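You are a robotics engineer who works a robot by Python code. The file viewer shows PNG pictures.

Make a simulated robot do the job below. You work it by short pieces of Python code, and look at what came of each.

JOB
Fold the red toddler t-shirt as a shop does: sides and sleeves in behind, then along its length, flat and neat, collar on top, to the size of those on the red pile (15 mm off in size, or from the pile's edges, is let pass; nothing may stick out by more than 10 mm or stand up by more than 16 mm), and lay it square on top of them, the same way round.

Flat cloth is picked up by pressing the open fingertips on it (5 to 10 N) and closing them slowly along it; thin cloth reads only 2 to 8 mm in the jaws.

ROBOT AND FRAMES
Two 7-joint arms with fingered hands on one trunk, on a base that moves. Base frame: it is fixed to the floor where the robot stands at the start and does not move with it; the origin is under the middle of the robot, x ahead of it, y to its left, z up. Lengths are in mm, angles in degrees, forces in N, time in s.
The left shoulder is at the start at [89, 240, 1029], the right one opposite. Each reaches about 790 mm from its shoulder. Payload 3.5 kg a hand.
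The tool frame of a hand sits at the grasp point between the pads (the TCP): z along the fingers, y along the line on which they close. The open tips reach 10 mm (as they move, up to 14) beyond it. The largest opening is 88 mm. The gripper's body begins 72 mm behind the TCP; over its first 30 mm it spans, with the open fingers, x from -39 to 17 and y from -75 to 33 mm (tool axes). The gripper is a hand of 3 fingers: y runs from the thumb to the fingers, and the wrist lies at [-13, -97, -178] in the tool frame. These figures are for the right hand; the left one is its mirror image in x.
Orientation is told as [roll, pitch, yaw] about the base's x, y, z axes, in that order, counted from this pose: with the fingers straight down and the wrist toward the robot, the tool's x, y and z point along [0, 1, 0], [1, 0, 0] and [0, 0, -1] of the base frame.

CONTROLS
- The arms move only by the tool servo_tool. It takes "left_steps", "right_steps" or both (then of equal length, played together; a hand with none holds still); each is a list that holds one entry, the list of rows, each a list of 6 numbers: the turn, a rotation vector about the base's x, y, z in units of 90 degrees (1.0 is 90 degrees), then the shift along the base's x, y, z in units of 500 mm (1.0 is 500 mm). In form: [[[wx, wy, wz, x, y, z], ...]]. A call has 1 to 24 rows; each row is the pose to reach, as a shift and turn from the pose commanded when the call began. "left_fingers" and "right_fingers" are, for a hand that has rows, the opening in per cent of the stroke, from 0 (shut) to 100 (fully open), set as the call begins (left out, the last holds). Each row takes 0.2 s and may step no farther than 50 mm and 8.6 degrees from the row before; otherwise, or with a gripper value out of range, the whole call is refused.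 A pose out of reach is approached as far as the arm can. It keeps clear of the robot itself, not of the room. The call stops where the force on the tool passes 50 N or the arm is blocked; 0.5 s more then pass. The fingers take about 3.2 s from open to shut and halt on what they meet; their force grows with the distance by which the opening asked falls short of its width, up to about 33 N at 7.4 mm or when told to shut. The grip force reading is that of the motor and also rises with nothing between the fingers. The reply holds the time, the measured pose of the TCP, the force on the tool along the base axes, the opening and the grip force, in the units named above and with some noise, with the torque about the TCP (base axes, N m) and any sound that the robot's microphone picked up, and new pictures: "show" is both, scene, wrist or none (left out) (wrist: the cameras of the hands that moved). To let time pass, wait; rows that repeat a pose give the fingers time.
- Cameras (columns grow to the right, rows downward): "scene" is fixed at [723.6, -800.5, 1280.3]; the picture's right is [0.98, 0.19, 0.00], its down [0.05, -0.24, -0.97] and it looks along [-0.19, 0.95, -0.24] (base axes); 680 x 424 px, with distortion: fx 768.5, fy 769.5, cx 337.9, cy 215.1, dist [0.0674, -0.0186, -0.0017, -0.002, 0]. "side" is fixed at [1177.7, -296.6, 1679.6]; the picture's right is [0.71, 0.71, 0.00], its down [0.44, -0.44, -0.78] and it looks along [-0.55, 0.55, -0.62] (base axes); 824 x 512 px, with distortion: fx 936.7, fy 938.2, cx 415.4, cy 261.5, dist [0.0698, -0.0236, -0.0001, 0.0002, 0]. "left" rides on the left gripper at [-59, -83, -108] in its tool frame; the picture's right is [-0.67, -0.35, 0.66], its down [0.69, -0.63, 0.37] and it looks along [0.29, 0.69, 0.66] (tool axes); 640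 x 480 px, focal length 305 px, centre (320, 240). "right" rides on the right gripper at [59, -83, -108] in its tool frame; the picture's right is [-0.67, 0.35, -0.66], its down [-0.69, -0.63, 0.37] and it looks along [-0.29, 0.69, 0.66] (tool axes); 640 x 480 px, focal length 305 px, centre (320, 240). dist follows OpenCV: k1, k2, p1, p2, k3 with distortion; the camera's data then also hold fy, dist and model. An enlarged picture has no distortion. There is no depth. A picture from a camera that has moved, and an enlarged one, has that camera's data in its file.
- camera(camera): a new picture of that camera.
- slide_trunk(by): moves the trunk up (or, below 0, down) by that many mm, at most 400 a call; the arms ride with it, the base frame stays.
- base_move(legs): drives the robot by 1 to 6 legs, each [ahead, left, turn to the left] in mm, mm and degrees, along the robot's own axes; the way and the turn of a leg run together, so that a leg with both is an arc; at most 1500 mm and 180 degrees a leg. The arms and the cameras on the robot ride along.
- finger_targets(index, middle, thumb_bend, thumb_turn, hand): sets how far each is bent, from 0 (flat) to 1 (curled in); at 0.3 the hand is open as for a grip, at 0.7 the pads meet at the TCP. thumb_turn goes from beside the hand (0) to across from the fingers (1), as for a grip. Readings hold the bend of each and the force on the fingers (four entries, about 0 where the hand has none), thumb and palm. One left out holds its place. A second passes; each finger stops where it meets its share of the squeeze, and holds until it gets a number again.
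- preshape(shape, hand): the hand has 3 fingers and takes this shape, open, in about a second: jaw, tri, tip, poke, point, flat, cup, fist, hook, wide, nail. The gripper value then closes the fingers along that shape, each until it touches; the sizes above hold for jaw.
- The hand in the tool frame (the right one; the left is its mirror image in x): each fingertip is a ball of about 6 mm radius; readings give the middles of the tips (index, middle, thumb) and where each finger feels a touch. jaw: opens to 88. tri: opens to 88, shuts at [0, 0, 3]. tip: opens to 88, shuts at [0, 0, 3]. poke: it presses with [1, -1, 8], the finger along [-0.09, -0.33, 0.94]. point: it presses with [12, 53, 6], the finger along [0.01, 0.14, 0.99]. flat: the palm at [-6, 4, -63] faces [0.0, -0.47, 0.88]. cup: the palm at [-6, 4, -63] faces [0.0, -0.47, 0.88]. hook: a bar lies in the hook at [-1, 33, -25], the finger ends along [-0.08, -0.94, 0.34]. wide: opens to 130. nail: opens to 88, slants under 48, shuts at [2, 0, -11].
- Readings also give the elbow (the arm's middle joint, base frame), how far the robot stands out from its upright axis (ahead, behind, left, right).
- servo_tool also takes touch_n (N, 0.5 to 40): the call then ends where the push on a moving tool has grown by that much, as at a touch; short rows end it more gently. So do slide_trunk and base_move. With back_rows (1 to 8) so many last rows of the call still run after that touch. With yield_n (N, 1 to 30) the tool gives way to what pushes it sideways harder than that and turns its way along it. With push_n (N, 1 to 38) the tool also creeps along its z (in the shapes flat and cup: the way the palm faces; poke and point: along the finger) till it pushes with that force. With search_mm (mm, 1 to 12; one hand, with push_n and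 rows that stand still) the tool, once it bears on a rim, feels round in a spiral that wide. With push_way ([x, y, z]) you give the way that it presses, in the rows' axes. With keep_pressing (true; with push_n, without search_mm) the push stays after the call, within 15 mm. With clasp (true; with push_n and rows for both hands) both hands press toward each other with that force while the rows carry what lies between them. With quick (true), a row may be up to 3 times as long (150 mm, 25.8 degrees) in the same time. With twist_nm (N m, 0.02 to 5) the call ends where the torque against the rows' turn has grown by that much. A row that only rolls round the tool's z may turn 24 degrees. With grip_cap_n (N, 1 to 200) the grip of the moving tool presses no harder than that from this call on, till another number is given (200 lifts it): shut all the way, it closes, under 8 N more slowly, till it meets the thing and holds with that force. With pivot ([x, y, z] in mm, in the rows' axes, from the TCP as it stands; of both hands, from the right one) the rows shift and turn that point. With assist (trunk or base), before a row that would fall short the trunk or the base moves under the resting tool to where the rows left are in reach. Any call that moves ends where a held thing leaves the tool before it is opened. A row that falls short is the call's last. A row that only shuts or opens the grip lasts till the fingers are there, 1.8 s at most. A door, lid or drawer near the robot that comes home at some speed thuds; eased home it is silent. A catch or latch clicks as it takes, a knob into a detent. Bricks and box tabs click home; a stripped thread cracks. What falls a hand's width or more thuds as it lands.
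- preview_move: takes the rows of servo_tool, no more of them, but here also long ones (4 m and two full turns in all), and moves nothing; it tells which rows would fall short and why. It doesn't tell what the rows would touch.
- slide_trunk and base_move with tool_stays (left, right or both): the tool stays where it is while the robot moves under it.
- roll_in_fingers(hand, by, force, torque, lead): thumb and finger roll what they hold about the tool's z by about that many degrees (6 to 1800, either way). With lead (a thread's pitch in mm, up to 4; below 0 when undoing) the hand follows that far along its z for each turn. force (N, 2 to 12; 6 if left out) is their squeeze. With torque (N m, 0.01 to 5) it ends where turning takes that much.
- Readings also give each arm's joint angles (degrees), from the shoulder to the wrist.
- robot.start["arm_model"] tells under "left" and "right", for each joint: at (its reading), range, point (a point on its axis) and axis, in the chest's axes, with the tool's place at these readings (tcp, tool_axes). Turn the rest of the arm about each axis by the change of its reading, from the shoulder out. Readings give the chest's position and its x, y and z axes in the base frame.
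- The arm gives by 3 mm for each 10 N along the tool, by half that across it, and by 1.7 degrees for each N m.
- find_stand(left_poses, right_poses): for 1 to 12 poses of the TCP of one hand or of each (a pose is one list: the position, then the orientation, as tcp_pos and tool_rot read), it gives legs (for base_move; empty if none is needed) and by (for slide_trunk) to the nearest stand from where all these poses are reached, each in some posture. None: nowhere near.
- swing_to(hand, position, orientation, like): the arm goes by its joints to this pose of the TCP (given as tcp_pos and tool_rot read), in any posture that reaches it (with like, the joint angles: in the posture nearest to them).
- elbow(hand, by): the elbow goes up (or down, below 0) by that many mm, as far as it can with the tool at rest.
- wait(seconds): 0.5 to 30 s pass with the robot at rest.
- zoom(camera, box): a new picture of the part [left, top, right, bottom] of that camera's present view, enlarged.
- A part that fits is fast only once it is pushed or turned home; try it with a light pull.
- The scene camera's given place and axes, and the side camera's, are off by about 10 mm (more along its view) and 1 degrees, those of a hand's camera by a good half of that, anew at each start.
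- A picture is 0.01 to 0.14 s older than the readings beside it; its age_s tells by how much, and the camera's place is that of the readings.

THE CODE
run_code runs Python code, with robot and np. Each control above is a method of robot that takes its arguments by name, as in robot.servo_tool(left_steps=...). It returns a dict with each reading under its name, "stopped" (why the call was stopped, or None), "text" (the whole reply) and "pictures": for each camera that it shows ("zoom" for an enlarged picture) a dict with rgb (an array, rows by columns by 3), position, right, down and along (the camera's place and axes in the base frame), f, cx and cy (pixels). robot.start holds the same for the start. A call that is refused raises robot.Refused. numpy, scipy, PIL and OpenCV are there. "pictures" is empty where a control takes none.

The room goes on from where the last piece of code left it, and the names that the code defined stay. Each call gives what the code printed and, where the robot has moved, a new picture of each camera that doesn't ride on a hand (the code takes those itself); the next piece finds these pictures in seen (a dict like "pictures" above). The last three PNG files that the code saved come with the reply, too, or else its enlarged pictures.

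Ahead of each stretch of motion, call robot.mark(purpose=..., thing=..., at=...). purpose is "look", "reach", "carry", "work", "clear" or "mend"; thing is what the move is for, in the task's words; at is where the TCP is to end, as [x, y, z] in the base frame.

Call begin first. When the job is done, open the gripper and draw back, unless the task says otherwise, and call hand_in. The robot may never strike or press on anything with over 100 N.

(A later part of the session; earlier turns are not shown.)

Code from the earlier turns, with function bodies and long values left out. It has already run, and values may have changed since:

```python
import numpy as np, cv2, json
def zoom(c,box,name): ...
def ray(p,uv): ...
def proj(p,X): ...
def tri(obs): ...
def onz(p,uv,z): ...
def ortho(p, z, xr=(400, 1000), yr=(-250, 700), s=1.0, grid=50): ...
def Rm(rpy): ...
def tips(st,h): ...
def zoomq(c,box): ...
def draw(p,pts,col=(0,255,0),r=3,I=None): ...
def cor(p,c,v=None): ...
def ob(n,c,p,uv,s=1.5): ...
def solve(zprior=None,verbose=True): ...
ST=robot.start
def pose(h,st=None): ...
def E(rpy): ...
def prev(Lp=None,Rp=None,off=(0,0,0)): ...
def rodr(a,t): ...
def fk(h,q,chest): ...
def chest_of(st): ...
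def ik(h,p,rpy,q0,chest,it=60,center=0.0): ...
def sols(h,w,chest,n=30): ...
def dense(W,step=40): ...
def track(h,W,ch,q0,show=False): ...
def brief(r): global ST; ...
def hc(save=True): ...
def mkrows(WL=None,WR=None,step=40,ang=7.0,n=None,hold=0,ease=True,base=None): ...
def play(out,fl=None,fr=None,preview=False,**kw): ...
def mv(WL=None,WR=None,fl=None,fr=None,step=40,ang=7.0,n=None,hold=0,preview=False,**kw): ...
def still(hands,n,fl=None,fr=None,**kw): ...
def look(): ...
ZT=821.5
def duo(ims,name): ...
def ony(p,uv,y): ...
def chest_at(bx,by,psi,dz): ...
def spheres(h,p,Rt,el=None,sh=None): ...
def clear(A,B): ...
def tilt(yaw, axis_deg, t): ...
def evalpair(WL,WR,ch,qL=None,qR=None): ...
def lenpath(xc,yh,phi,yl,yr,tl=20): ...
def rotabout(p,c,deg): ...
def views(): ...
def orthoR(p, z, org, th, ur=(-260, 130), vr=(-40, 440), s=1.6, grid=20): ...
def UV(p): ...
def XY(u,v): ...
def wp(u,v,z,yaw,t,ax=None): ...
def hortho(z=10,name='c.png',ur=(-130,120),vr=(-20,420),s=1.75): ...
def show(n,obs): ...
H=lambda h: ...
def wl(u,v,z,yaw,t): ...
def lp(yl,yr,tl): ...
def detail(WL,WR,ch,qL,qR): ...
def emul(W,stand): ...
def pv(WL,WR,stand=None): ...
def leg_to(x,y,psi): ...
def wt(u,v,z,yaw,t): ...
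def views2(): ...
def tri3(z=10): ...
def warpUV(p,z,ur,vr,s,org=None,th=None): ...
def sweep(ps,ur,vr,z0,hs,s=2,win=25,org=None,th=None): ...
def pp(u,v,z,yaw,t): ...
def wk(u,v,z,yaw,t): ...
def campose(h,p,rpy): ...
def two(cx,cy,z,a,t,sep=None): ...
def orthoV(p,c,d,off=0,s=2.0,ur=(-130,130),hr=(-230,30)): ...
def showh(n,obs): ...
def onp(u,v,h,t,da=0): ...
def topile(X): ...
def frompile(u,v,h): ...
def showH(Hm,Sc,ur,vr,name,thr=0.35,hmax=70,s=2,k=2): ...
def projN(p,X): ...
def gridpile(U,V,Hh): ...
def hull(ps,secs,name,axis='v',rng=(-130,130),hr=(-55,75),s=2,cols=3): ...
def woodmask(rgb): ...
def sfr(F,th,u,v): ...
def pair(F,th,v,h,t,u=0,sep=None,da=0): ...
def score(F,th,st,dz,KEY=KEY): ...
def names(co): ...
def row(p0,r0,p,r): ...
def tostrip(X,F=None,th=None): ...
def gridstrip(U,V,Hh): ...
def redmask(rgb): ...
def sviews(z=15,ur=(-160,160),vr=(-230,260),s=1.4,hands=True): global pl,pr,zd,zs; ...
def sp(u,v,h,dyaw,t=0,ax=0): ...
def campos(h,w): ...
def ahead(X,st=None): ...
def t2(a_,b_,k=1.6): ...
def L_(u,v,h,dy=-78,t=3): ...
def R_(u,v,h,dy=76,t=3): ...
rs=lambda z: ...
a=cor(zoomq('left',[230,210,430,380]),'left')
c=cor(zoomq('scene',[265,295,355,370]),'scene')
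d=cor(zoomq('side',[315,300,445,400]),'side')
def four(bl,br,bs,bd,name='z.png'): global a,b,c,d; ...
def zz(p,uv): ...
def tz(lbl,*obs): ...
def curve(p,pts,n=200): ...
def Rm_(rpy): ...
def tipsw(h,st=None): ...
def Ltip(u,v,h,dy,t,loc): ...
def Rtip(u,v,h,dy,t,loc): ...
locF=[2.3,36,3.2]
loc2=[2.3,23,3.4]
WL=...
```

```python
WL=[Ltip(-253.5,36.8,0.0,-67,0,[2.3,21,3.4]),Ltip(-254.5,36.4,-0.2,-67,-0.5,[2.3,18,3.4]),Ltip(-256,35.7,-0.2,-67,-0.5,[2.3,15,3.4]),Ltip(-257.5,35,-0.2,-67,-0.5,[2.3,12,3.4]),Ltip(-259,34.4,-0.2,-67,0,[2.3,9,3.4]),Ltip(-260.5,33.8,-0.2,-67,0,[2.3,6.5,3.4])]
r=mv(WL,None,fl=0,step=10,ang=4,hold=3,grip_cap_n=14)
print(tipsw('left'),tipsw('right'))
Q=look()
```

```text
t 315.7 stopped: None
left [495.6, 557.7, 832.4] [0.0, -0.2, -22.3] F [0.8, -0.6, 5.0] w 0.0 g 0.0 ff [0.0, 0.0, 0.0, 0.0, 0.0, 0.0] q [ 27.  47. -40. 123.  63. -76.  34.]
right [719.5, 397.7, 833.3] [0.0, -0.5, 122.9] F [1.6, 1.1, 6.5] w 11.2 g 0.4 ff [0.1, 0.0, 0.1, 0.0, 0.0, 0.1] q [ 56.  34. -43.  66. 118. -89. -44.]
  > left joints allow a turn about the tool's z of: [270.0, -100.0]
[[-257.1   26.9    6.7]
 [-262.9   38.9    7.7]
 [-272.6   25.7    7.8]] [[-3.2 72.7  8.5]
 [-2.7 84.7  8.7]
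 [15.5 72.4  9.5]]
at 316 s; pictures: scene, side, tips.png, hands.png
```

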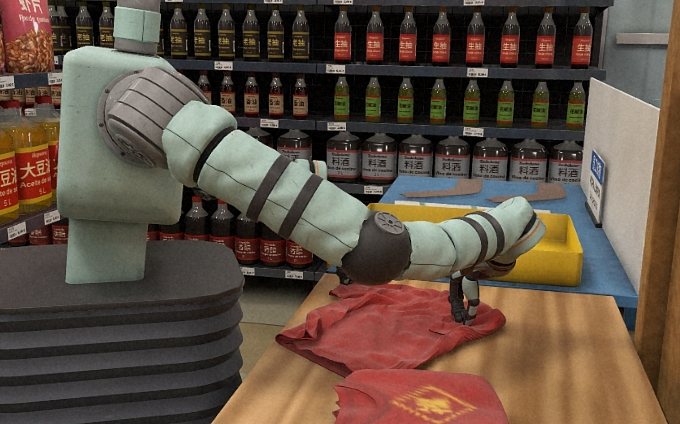

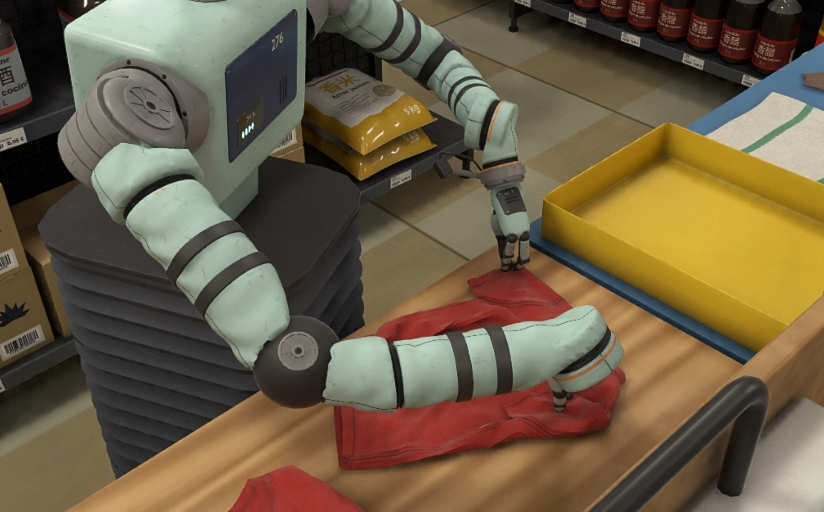

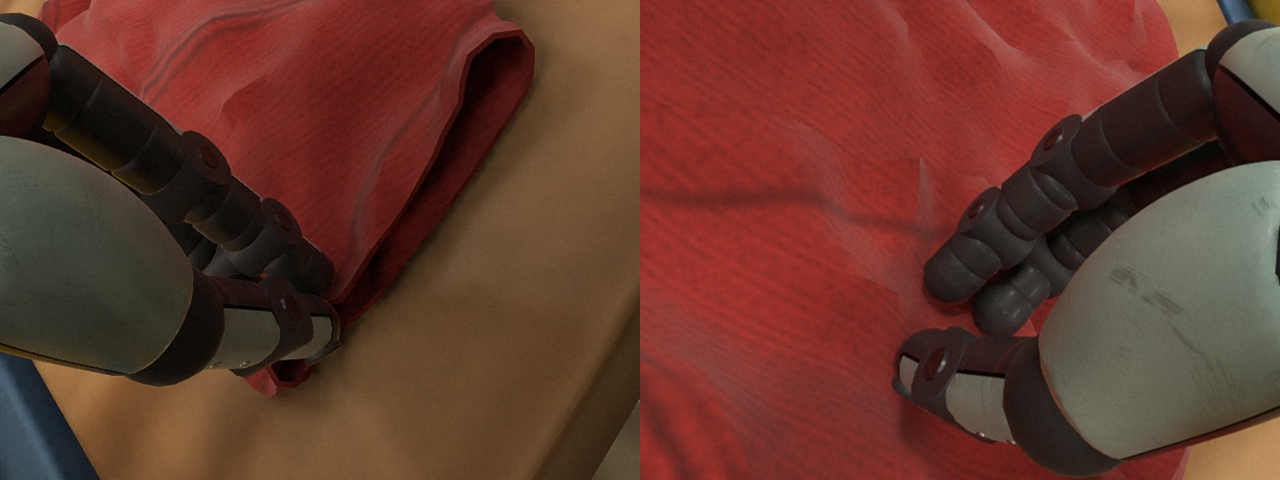

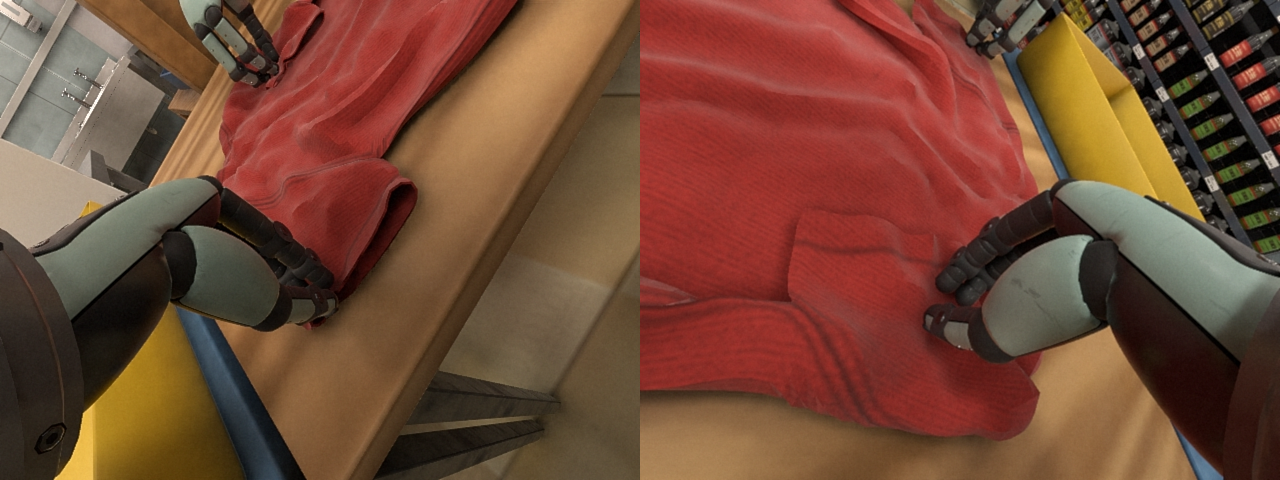

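```python
four([270,240,390,350],[290,10,400,100],[320,270,380,305],[480,240,560,300])
print(ST['text'][:1500])
```

```text
t: 315.7
left_tcp_pos: [495.6, 557.7, 832.4]
left_tool_rot: [0.0, -0.2, -22.3]
left_contact_force: [0.8, -0.6, 5.0]
left_mean force: [0.35, -0.74, 5.07]
left_ft_torque: [0.09, -0.01, 0.16]
left_width: 0.0
left_gripper_force: 0.0
left_shape: jaw
left_bend: [0.67, 0.7, 0.69, 1.0]
left_finger forces: [0.0, 0.0, 0.0, 0.0, 0.0, 0.0]
left_fingertips: [[-5.0, 6.0, 4.2], [8.3, 5.2, 3.2], [-0.1, -8.8, 3.1]]
left_joint angles: [27.2, 47.3, -39.6, 123.4, 63.4, -75.8, 34.4]
left_elbow: [161.0, 747.0, 977.0]
right_tcp_pos: [719.5, 397.7, 833.3]
right_tool_rot: [0.0, -0.5, 122.9]
right_contact_force: [1.6, 1.1, 6.5]
right_mean force: [1.5, 0.94, 6.37]
right_ft_torque: [-0.01, 0.28, -0.05]
right_width: 11.2
right_gripper_force: 0.4
right_shape: jaw
right_bend: [0.67, 0.65, 0.65, 1.0]
right_finger forces: [0.1, 0.0, 0.1, 0.0, 0.0, 0.1]
right_fingertips: [[3.8, 9.5, 3.4], [-8.1, 11.6, 3.2], [0.1, -8.8, 2.2]]
right_joint angles: [56.4, 33.8, -43.2, 66.3, 117.7, -89.4, -44.0]
right_elbow: [608.0, 93.0, 1030.0]
left joints allow a turn about the tool's z of: [270.0, -100.0]
trunk travel left (down, up): [-250.0, 204.0]
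robot x, y, heading: [190.3, 280.6, 25.0]
stands out: [620.0, 260.0, 510.0, 420.0]
chest position: [193.1, 280.3, 1173.6]
chest axes: [[0.9, 0.4207, -0.1139], [-0.4234, 0.9059, -0.0002], [0.1031, 0.0484, 0.9935]]
at 317 s; pictures: z.png
```

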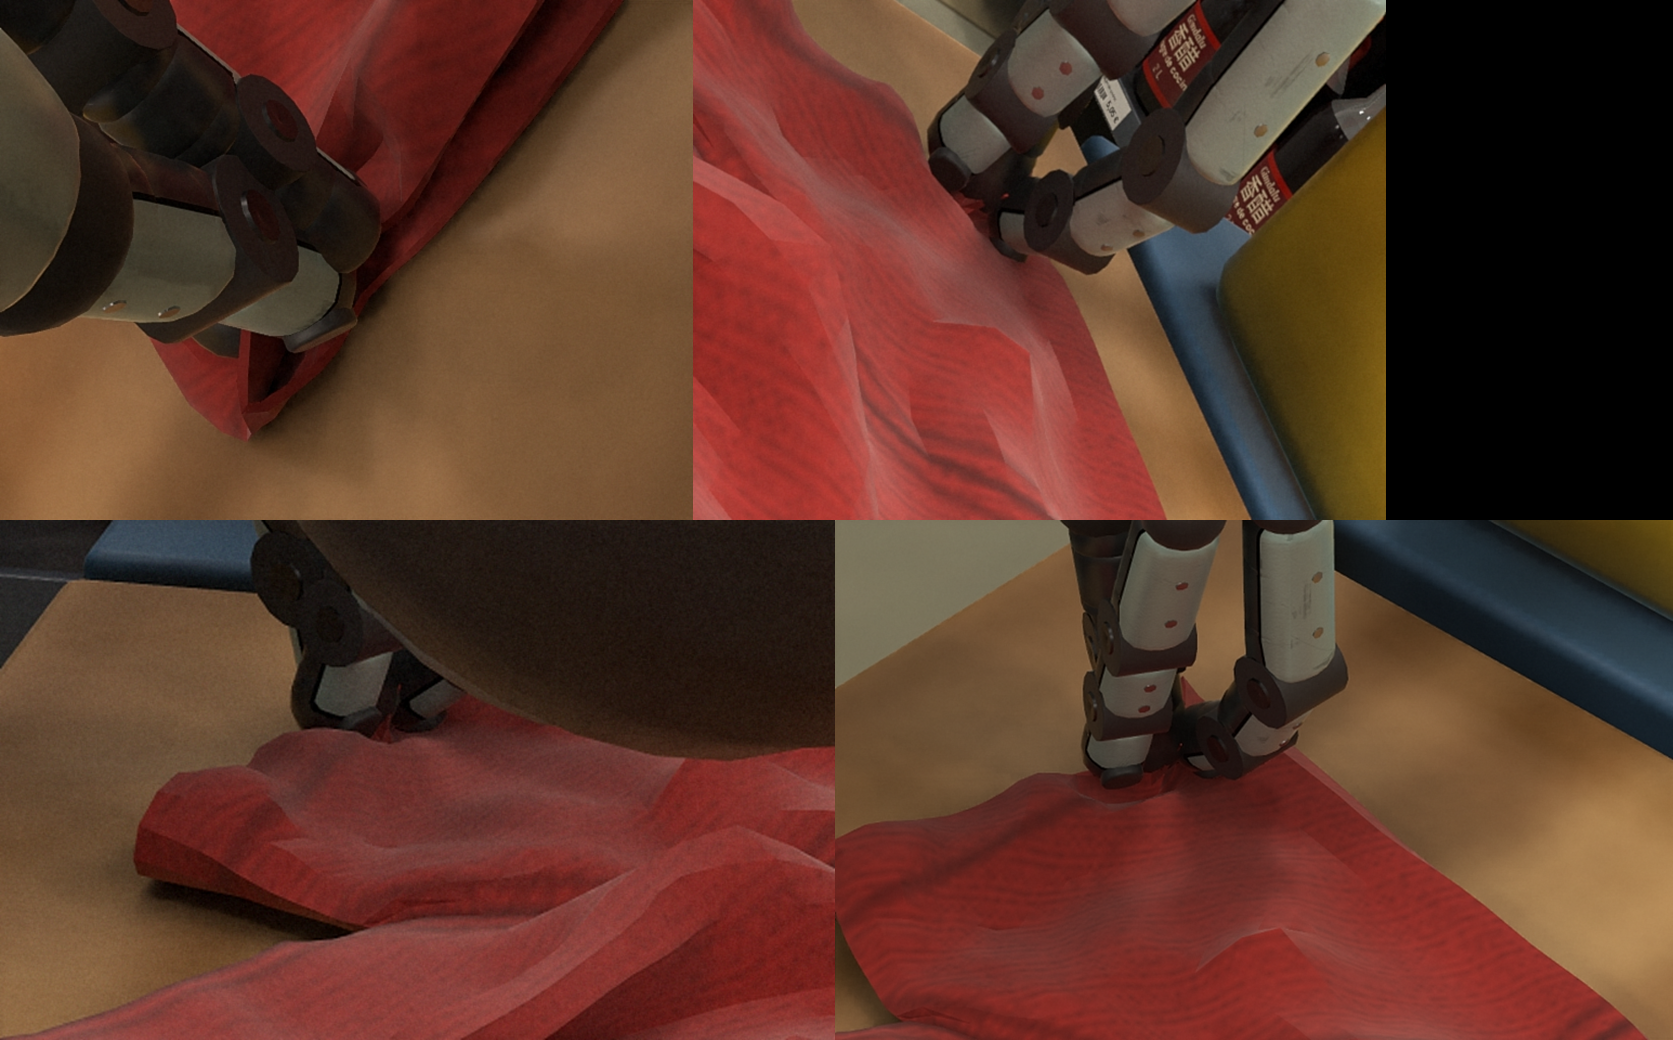

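```python
loc0=[2.3,6.5,3.4]
WL=[Ltip(-259.5,34.2,5,-67,0,loc0),Ltip(-258,35,14,-67,0,loc0)]
robot.mark(purpose='work',thing='left sleeve of the red t-shirt',at=[float(x) for x in np.round(WL[-1][:3])])
r=mv(WL,None,step=5,ang=4)
print(tipsw('left'),tipsw('right'))
Q=look()
four([250,200,410,370],[270,0,400,110],[320,270,380,305],[470,235,570,310])
```

```text
t 317.9 stopped: None
left [497.0, 557.9, 843.1] [0.0, 0.1, -21.8] F [-0.9, 0.0, -0.1] w 0.0 g 13.9 ff [0.0, 0.1, 0.0, 0.0, 0.0, 0.1] q [ 29.  48. -39. 124.  65. -78.  37.]
right [719.5, 397.8, 833.3] [0.1, -0.5, 122.9] F [1.3, 0.6, 6.3] w 11.2 g 0.4 ff [0.0, 0.1, 0.0, 0.0, 0.0, 0.0] q [ 56.  34. -43.  66. 118. -89. -44.]
  > left joints allow a turn about the tool's z of: [270.0, -100.0]
[[-262.5   24.4   19.7]
 [-268.5   40.7   17.3]
 [-266.2   30.8   18.5]] [[-3.3 72.7  8.5]
 [-2.8 84.8  8.7]
 [15.4 72.5  9.5]]
at 318 s; pictures: scene, side, tips.png, hands.png, z.png
```

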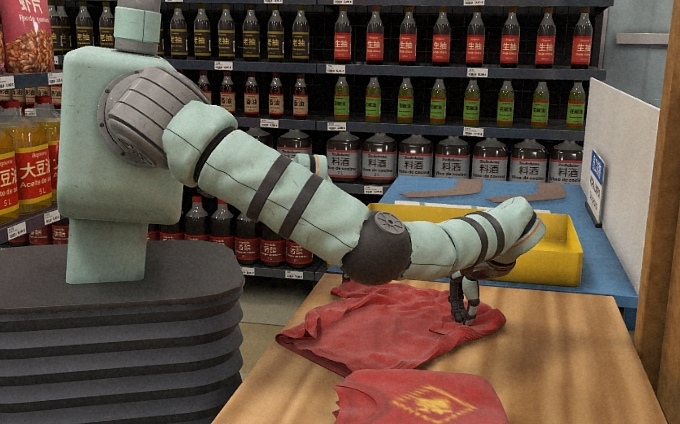

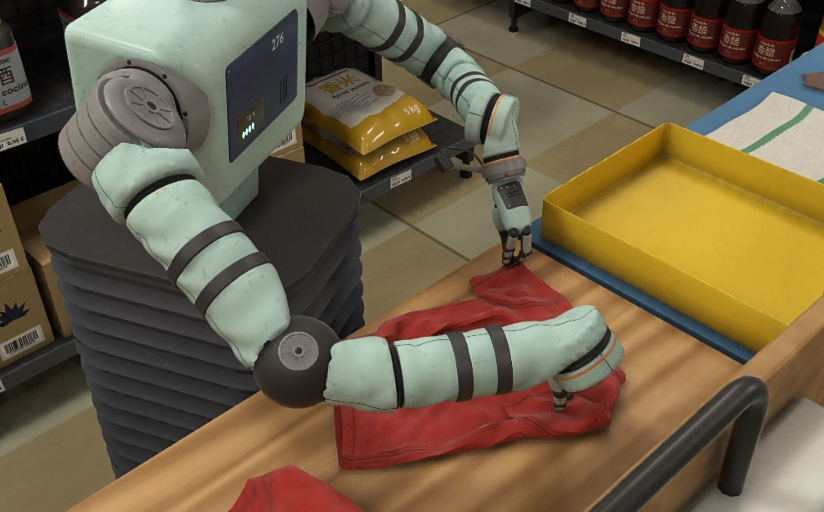

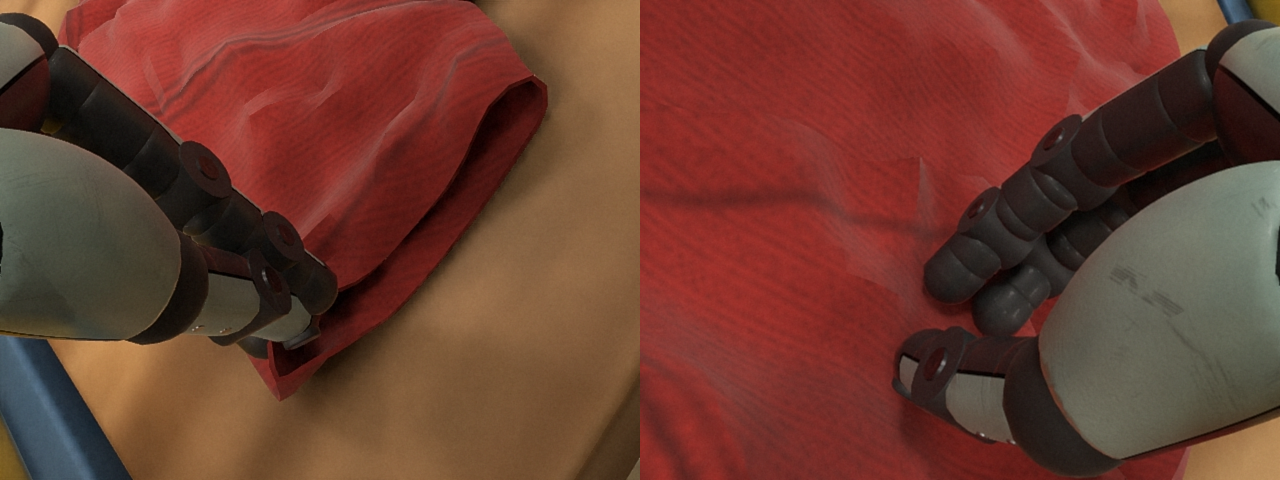

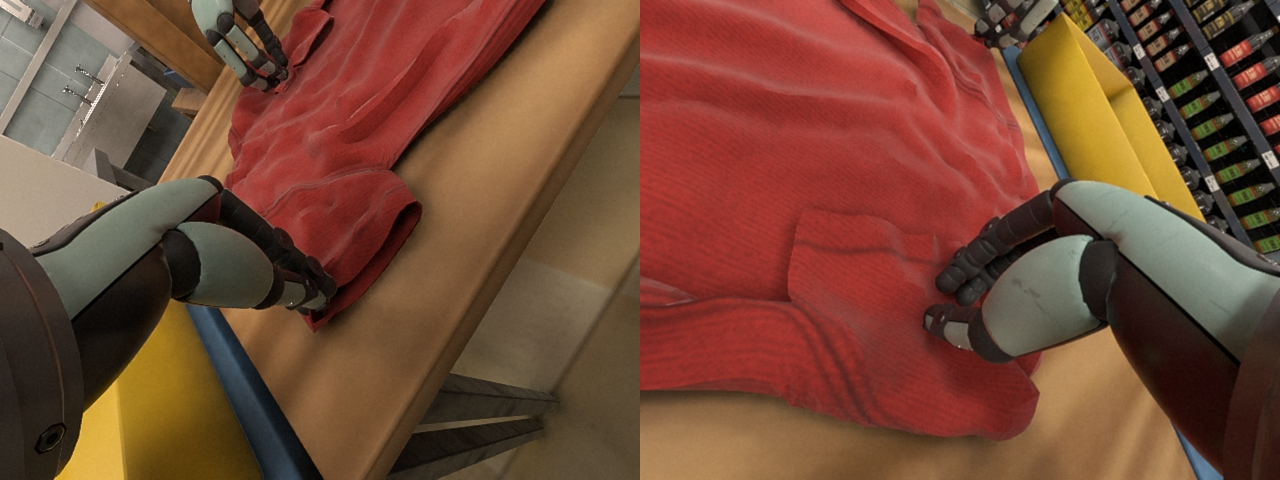

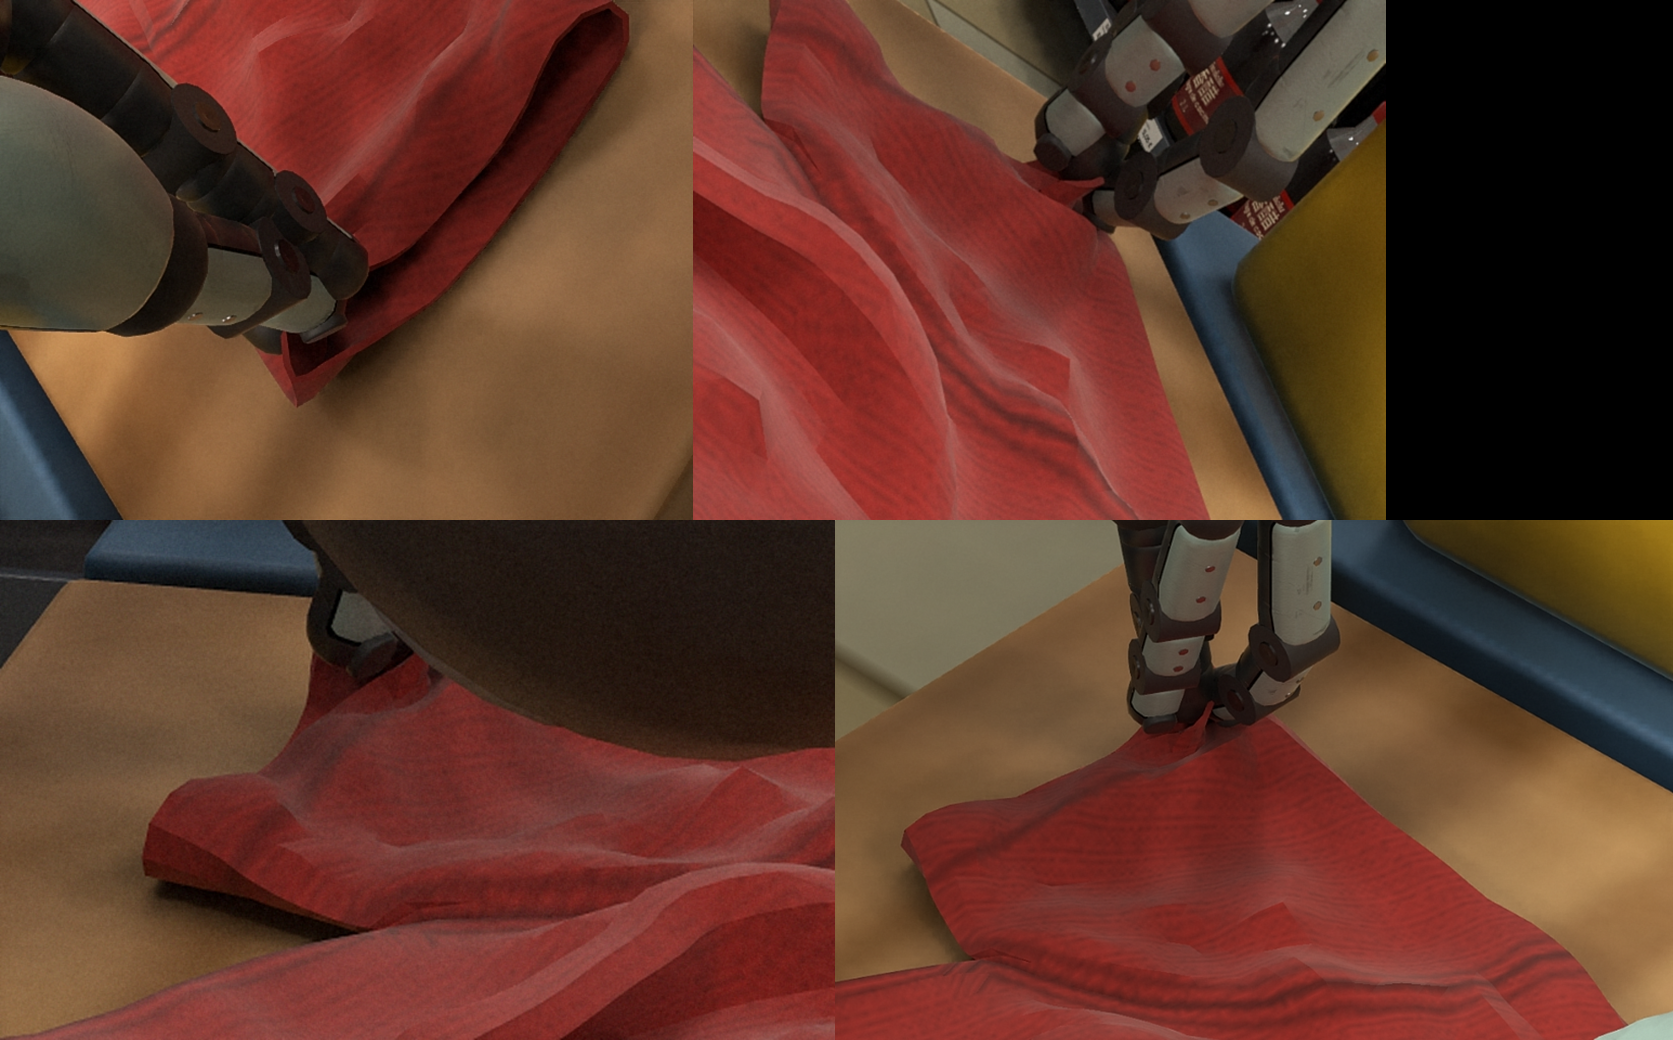

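```python
WL=[Ltip(-263,34,18,-68,0,loc0),Ltip(-269,32.5,22,-70,0,loc0)]
r=mv(WL,None,step=3.5,ang=4)
print(tipsw('left'),tipsw('right'))
Q=look()
four([200,20,460,370],[160,0,460,260],[300,255,480,340],[450,235,620,360])
```

```text
t 319.4 stopped: None
left [488.4, 563.8, 852.8] [-0.1, 0.0, -25.2] F [0.1, 0.6, 0.0] w 0.0 g 13.9 ff [0.0, 0.0, 0.1, 0.0, 0.1, 0.1] q [ 29.  51. -38. 126.  69. -76.  33.]
right [719.5, 397.8, 833.3] [0.1, -0.5, 122.9] F [1.3, 0.5, 6.3] w 11.2 g 0.8 ff [0.1, 0.1, 0.1, 0.1, 0.0, 0.0] q [ 56.  34. -43.  66. 118. -89. -44.]
  > left joints allow a turn about the tool's z of: [270.0, -100.0]
[[-273.1   22.5   29.4]
 [-278.2   39.    27. ]
 [-276.4   29.    28.2]] [[-3.3 72.7  8.5]
 [-2.8 84.8  8.7]
 [15.4 72.5  9.5]]
at 319 s; pictures: scene, side, tips.png, hands.png, z.png
```

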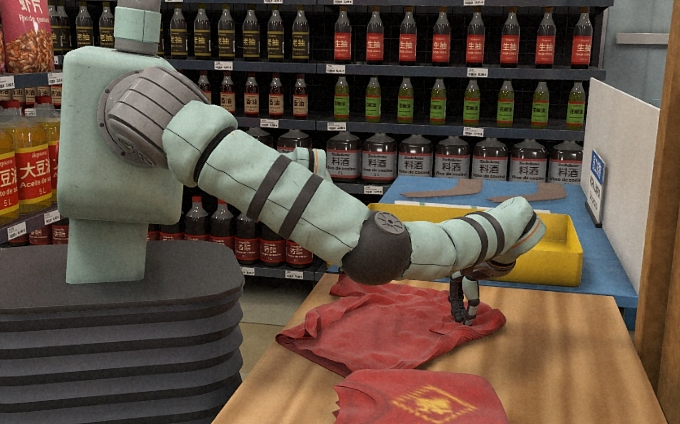

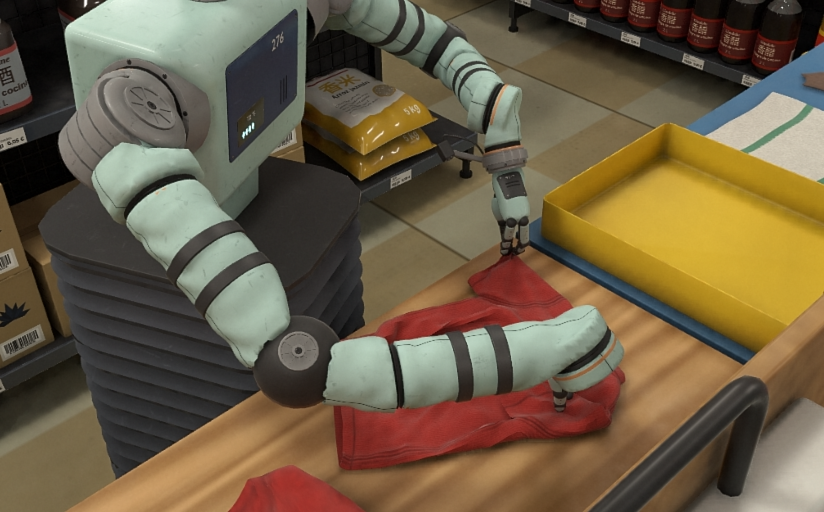

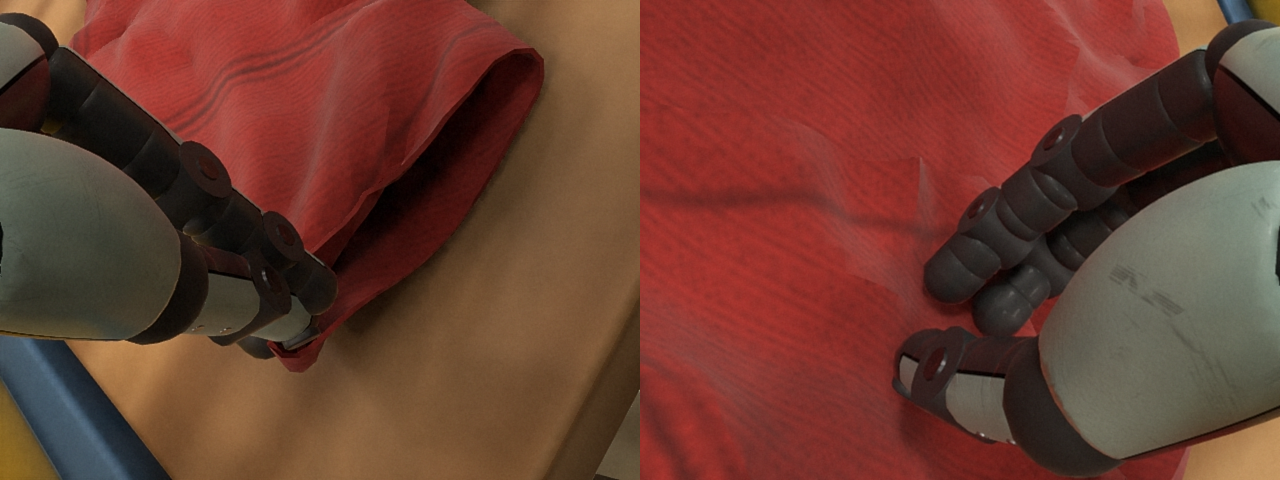

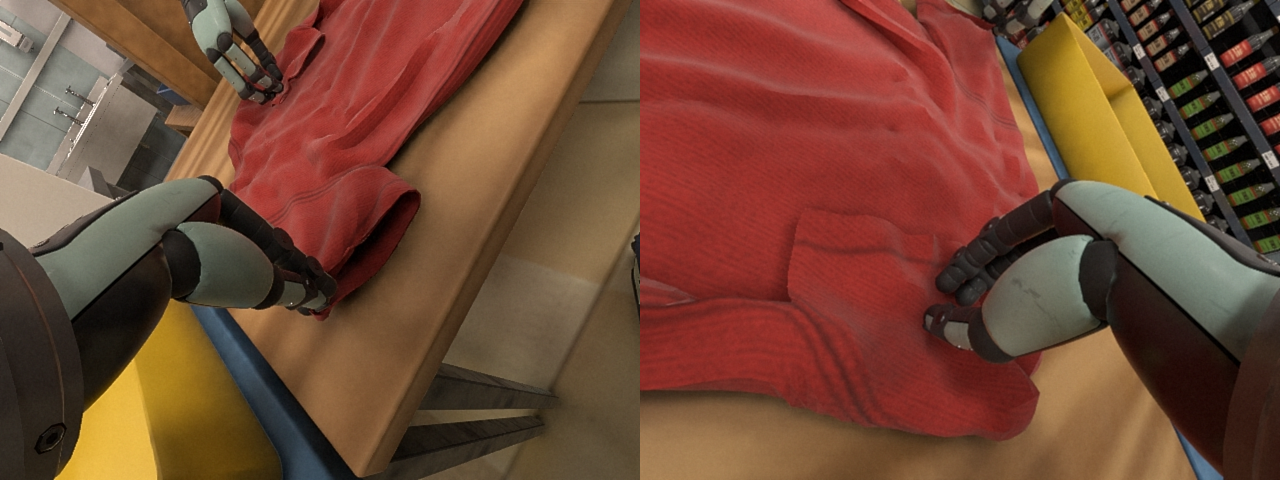

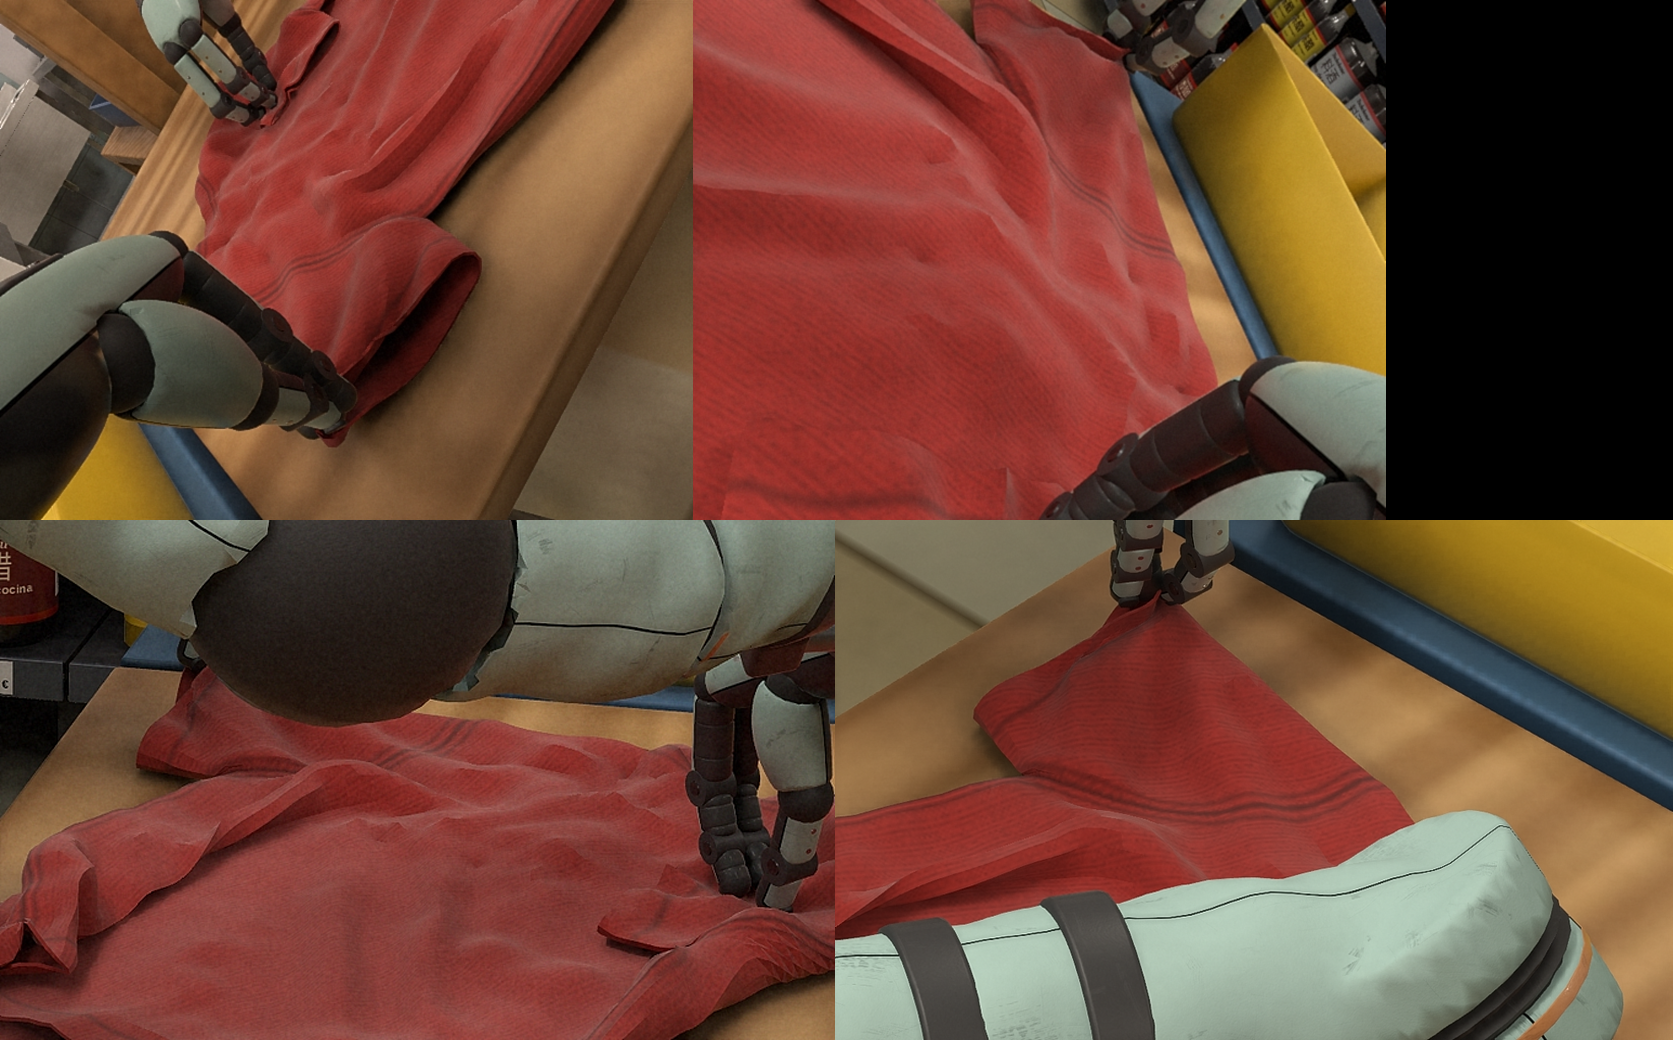

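```python
WL=[Ltip(-272,32,22,-70,0,loc0),Ltip(-275,31.5,21,-70,0,loc0),Ltip(-275,31.5,20,-70,0,loc0),Ltip(-274,31.5,19,-70,0,loc0),Ltip(-274,31.5,18,-70,0,loc0)]
WR=[R_(8,74,0,78,0),R_(8,74,0,78,0),R_(8,74,12,79,0),R_(2,70,26,86,2),R_(-8,64,32,94,4)]
pv(WL,WR)
robot.mark(purpose='reach',thing='right sleeve of the red t-shirt',at=[float(x) for x in np.round(WR[-1][:3])])
r=mv(WL,WR,step=10,ang=4.5)
print(tipsw('left'),tipsw('right'))
Q=look(); sviews(z=6,ur=(-300,140),vr=(-240,220),s=1.5)
four([170,0,330,160],[140,140,420,400],[400,285,520,355],[480,350,650,460])
```

```text
['every row is in reach']
t 321.9 stopped: None
left [483.5, 566.8, 848.6] [0.2, 0.3, -25.2] F [1.0, -0.5, 1.6] w 0.0 g 13.8 ff [0.0, 0.0, 0.1, 0.1, 0.0, 0.0] q [ 28.  52. -38. 126.  68. -76.  32.]
right [701.9, 399.2, 860.6] [0.3, 4.5, 139.0] F [1.1, 0.5, 1.8] w 20.5 g 0.0 ff [0.0, 0.0, 0.0, 0.0, 0.1, 0.1] q [  62.   33.  -47.   68.  124. -102.  -45.]
  > left joints allow a turn about the tool's z of: [270.0, -100.0]
  > right joints allow a turn about the tool's z of: [190.0, -180.0]
[[-278.7   21.1   25.2]
 [-283.8   37.7   22.8]
 [-282.    27.7   24. ]] [[-22.2  56.7  35. ]
 [-23.   70.9  34.9]
 [  9.9  63.3  39.2]]
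at 322 s; pictures: scene, side, hands.png, o.png, z.png
```

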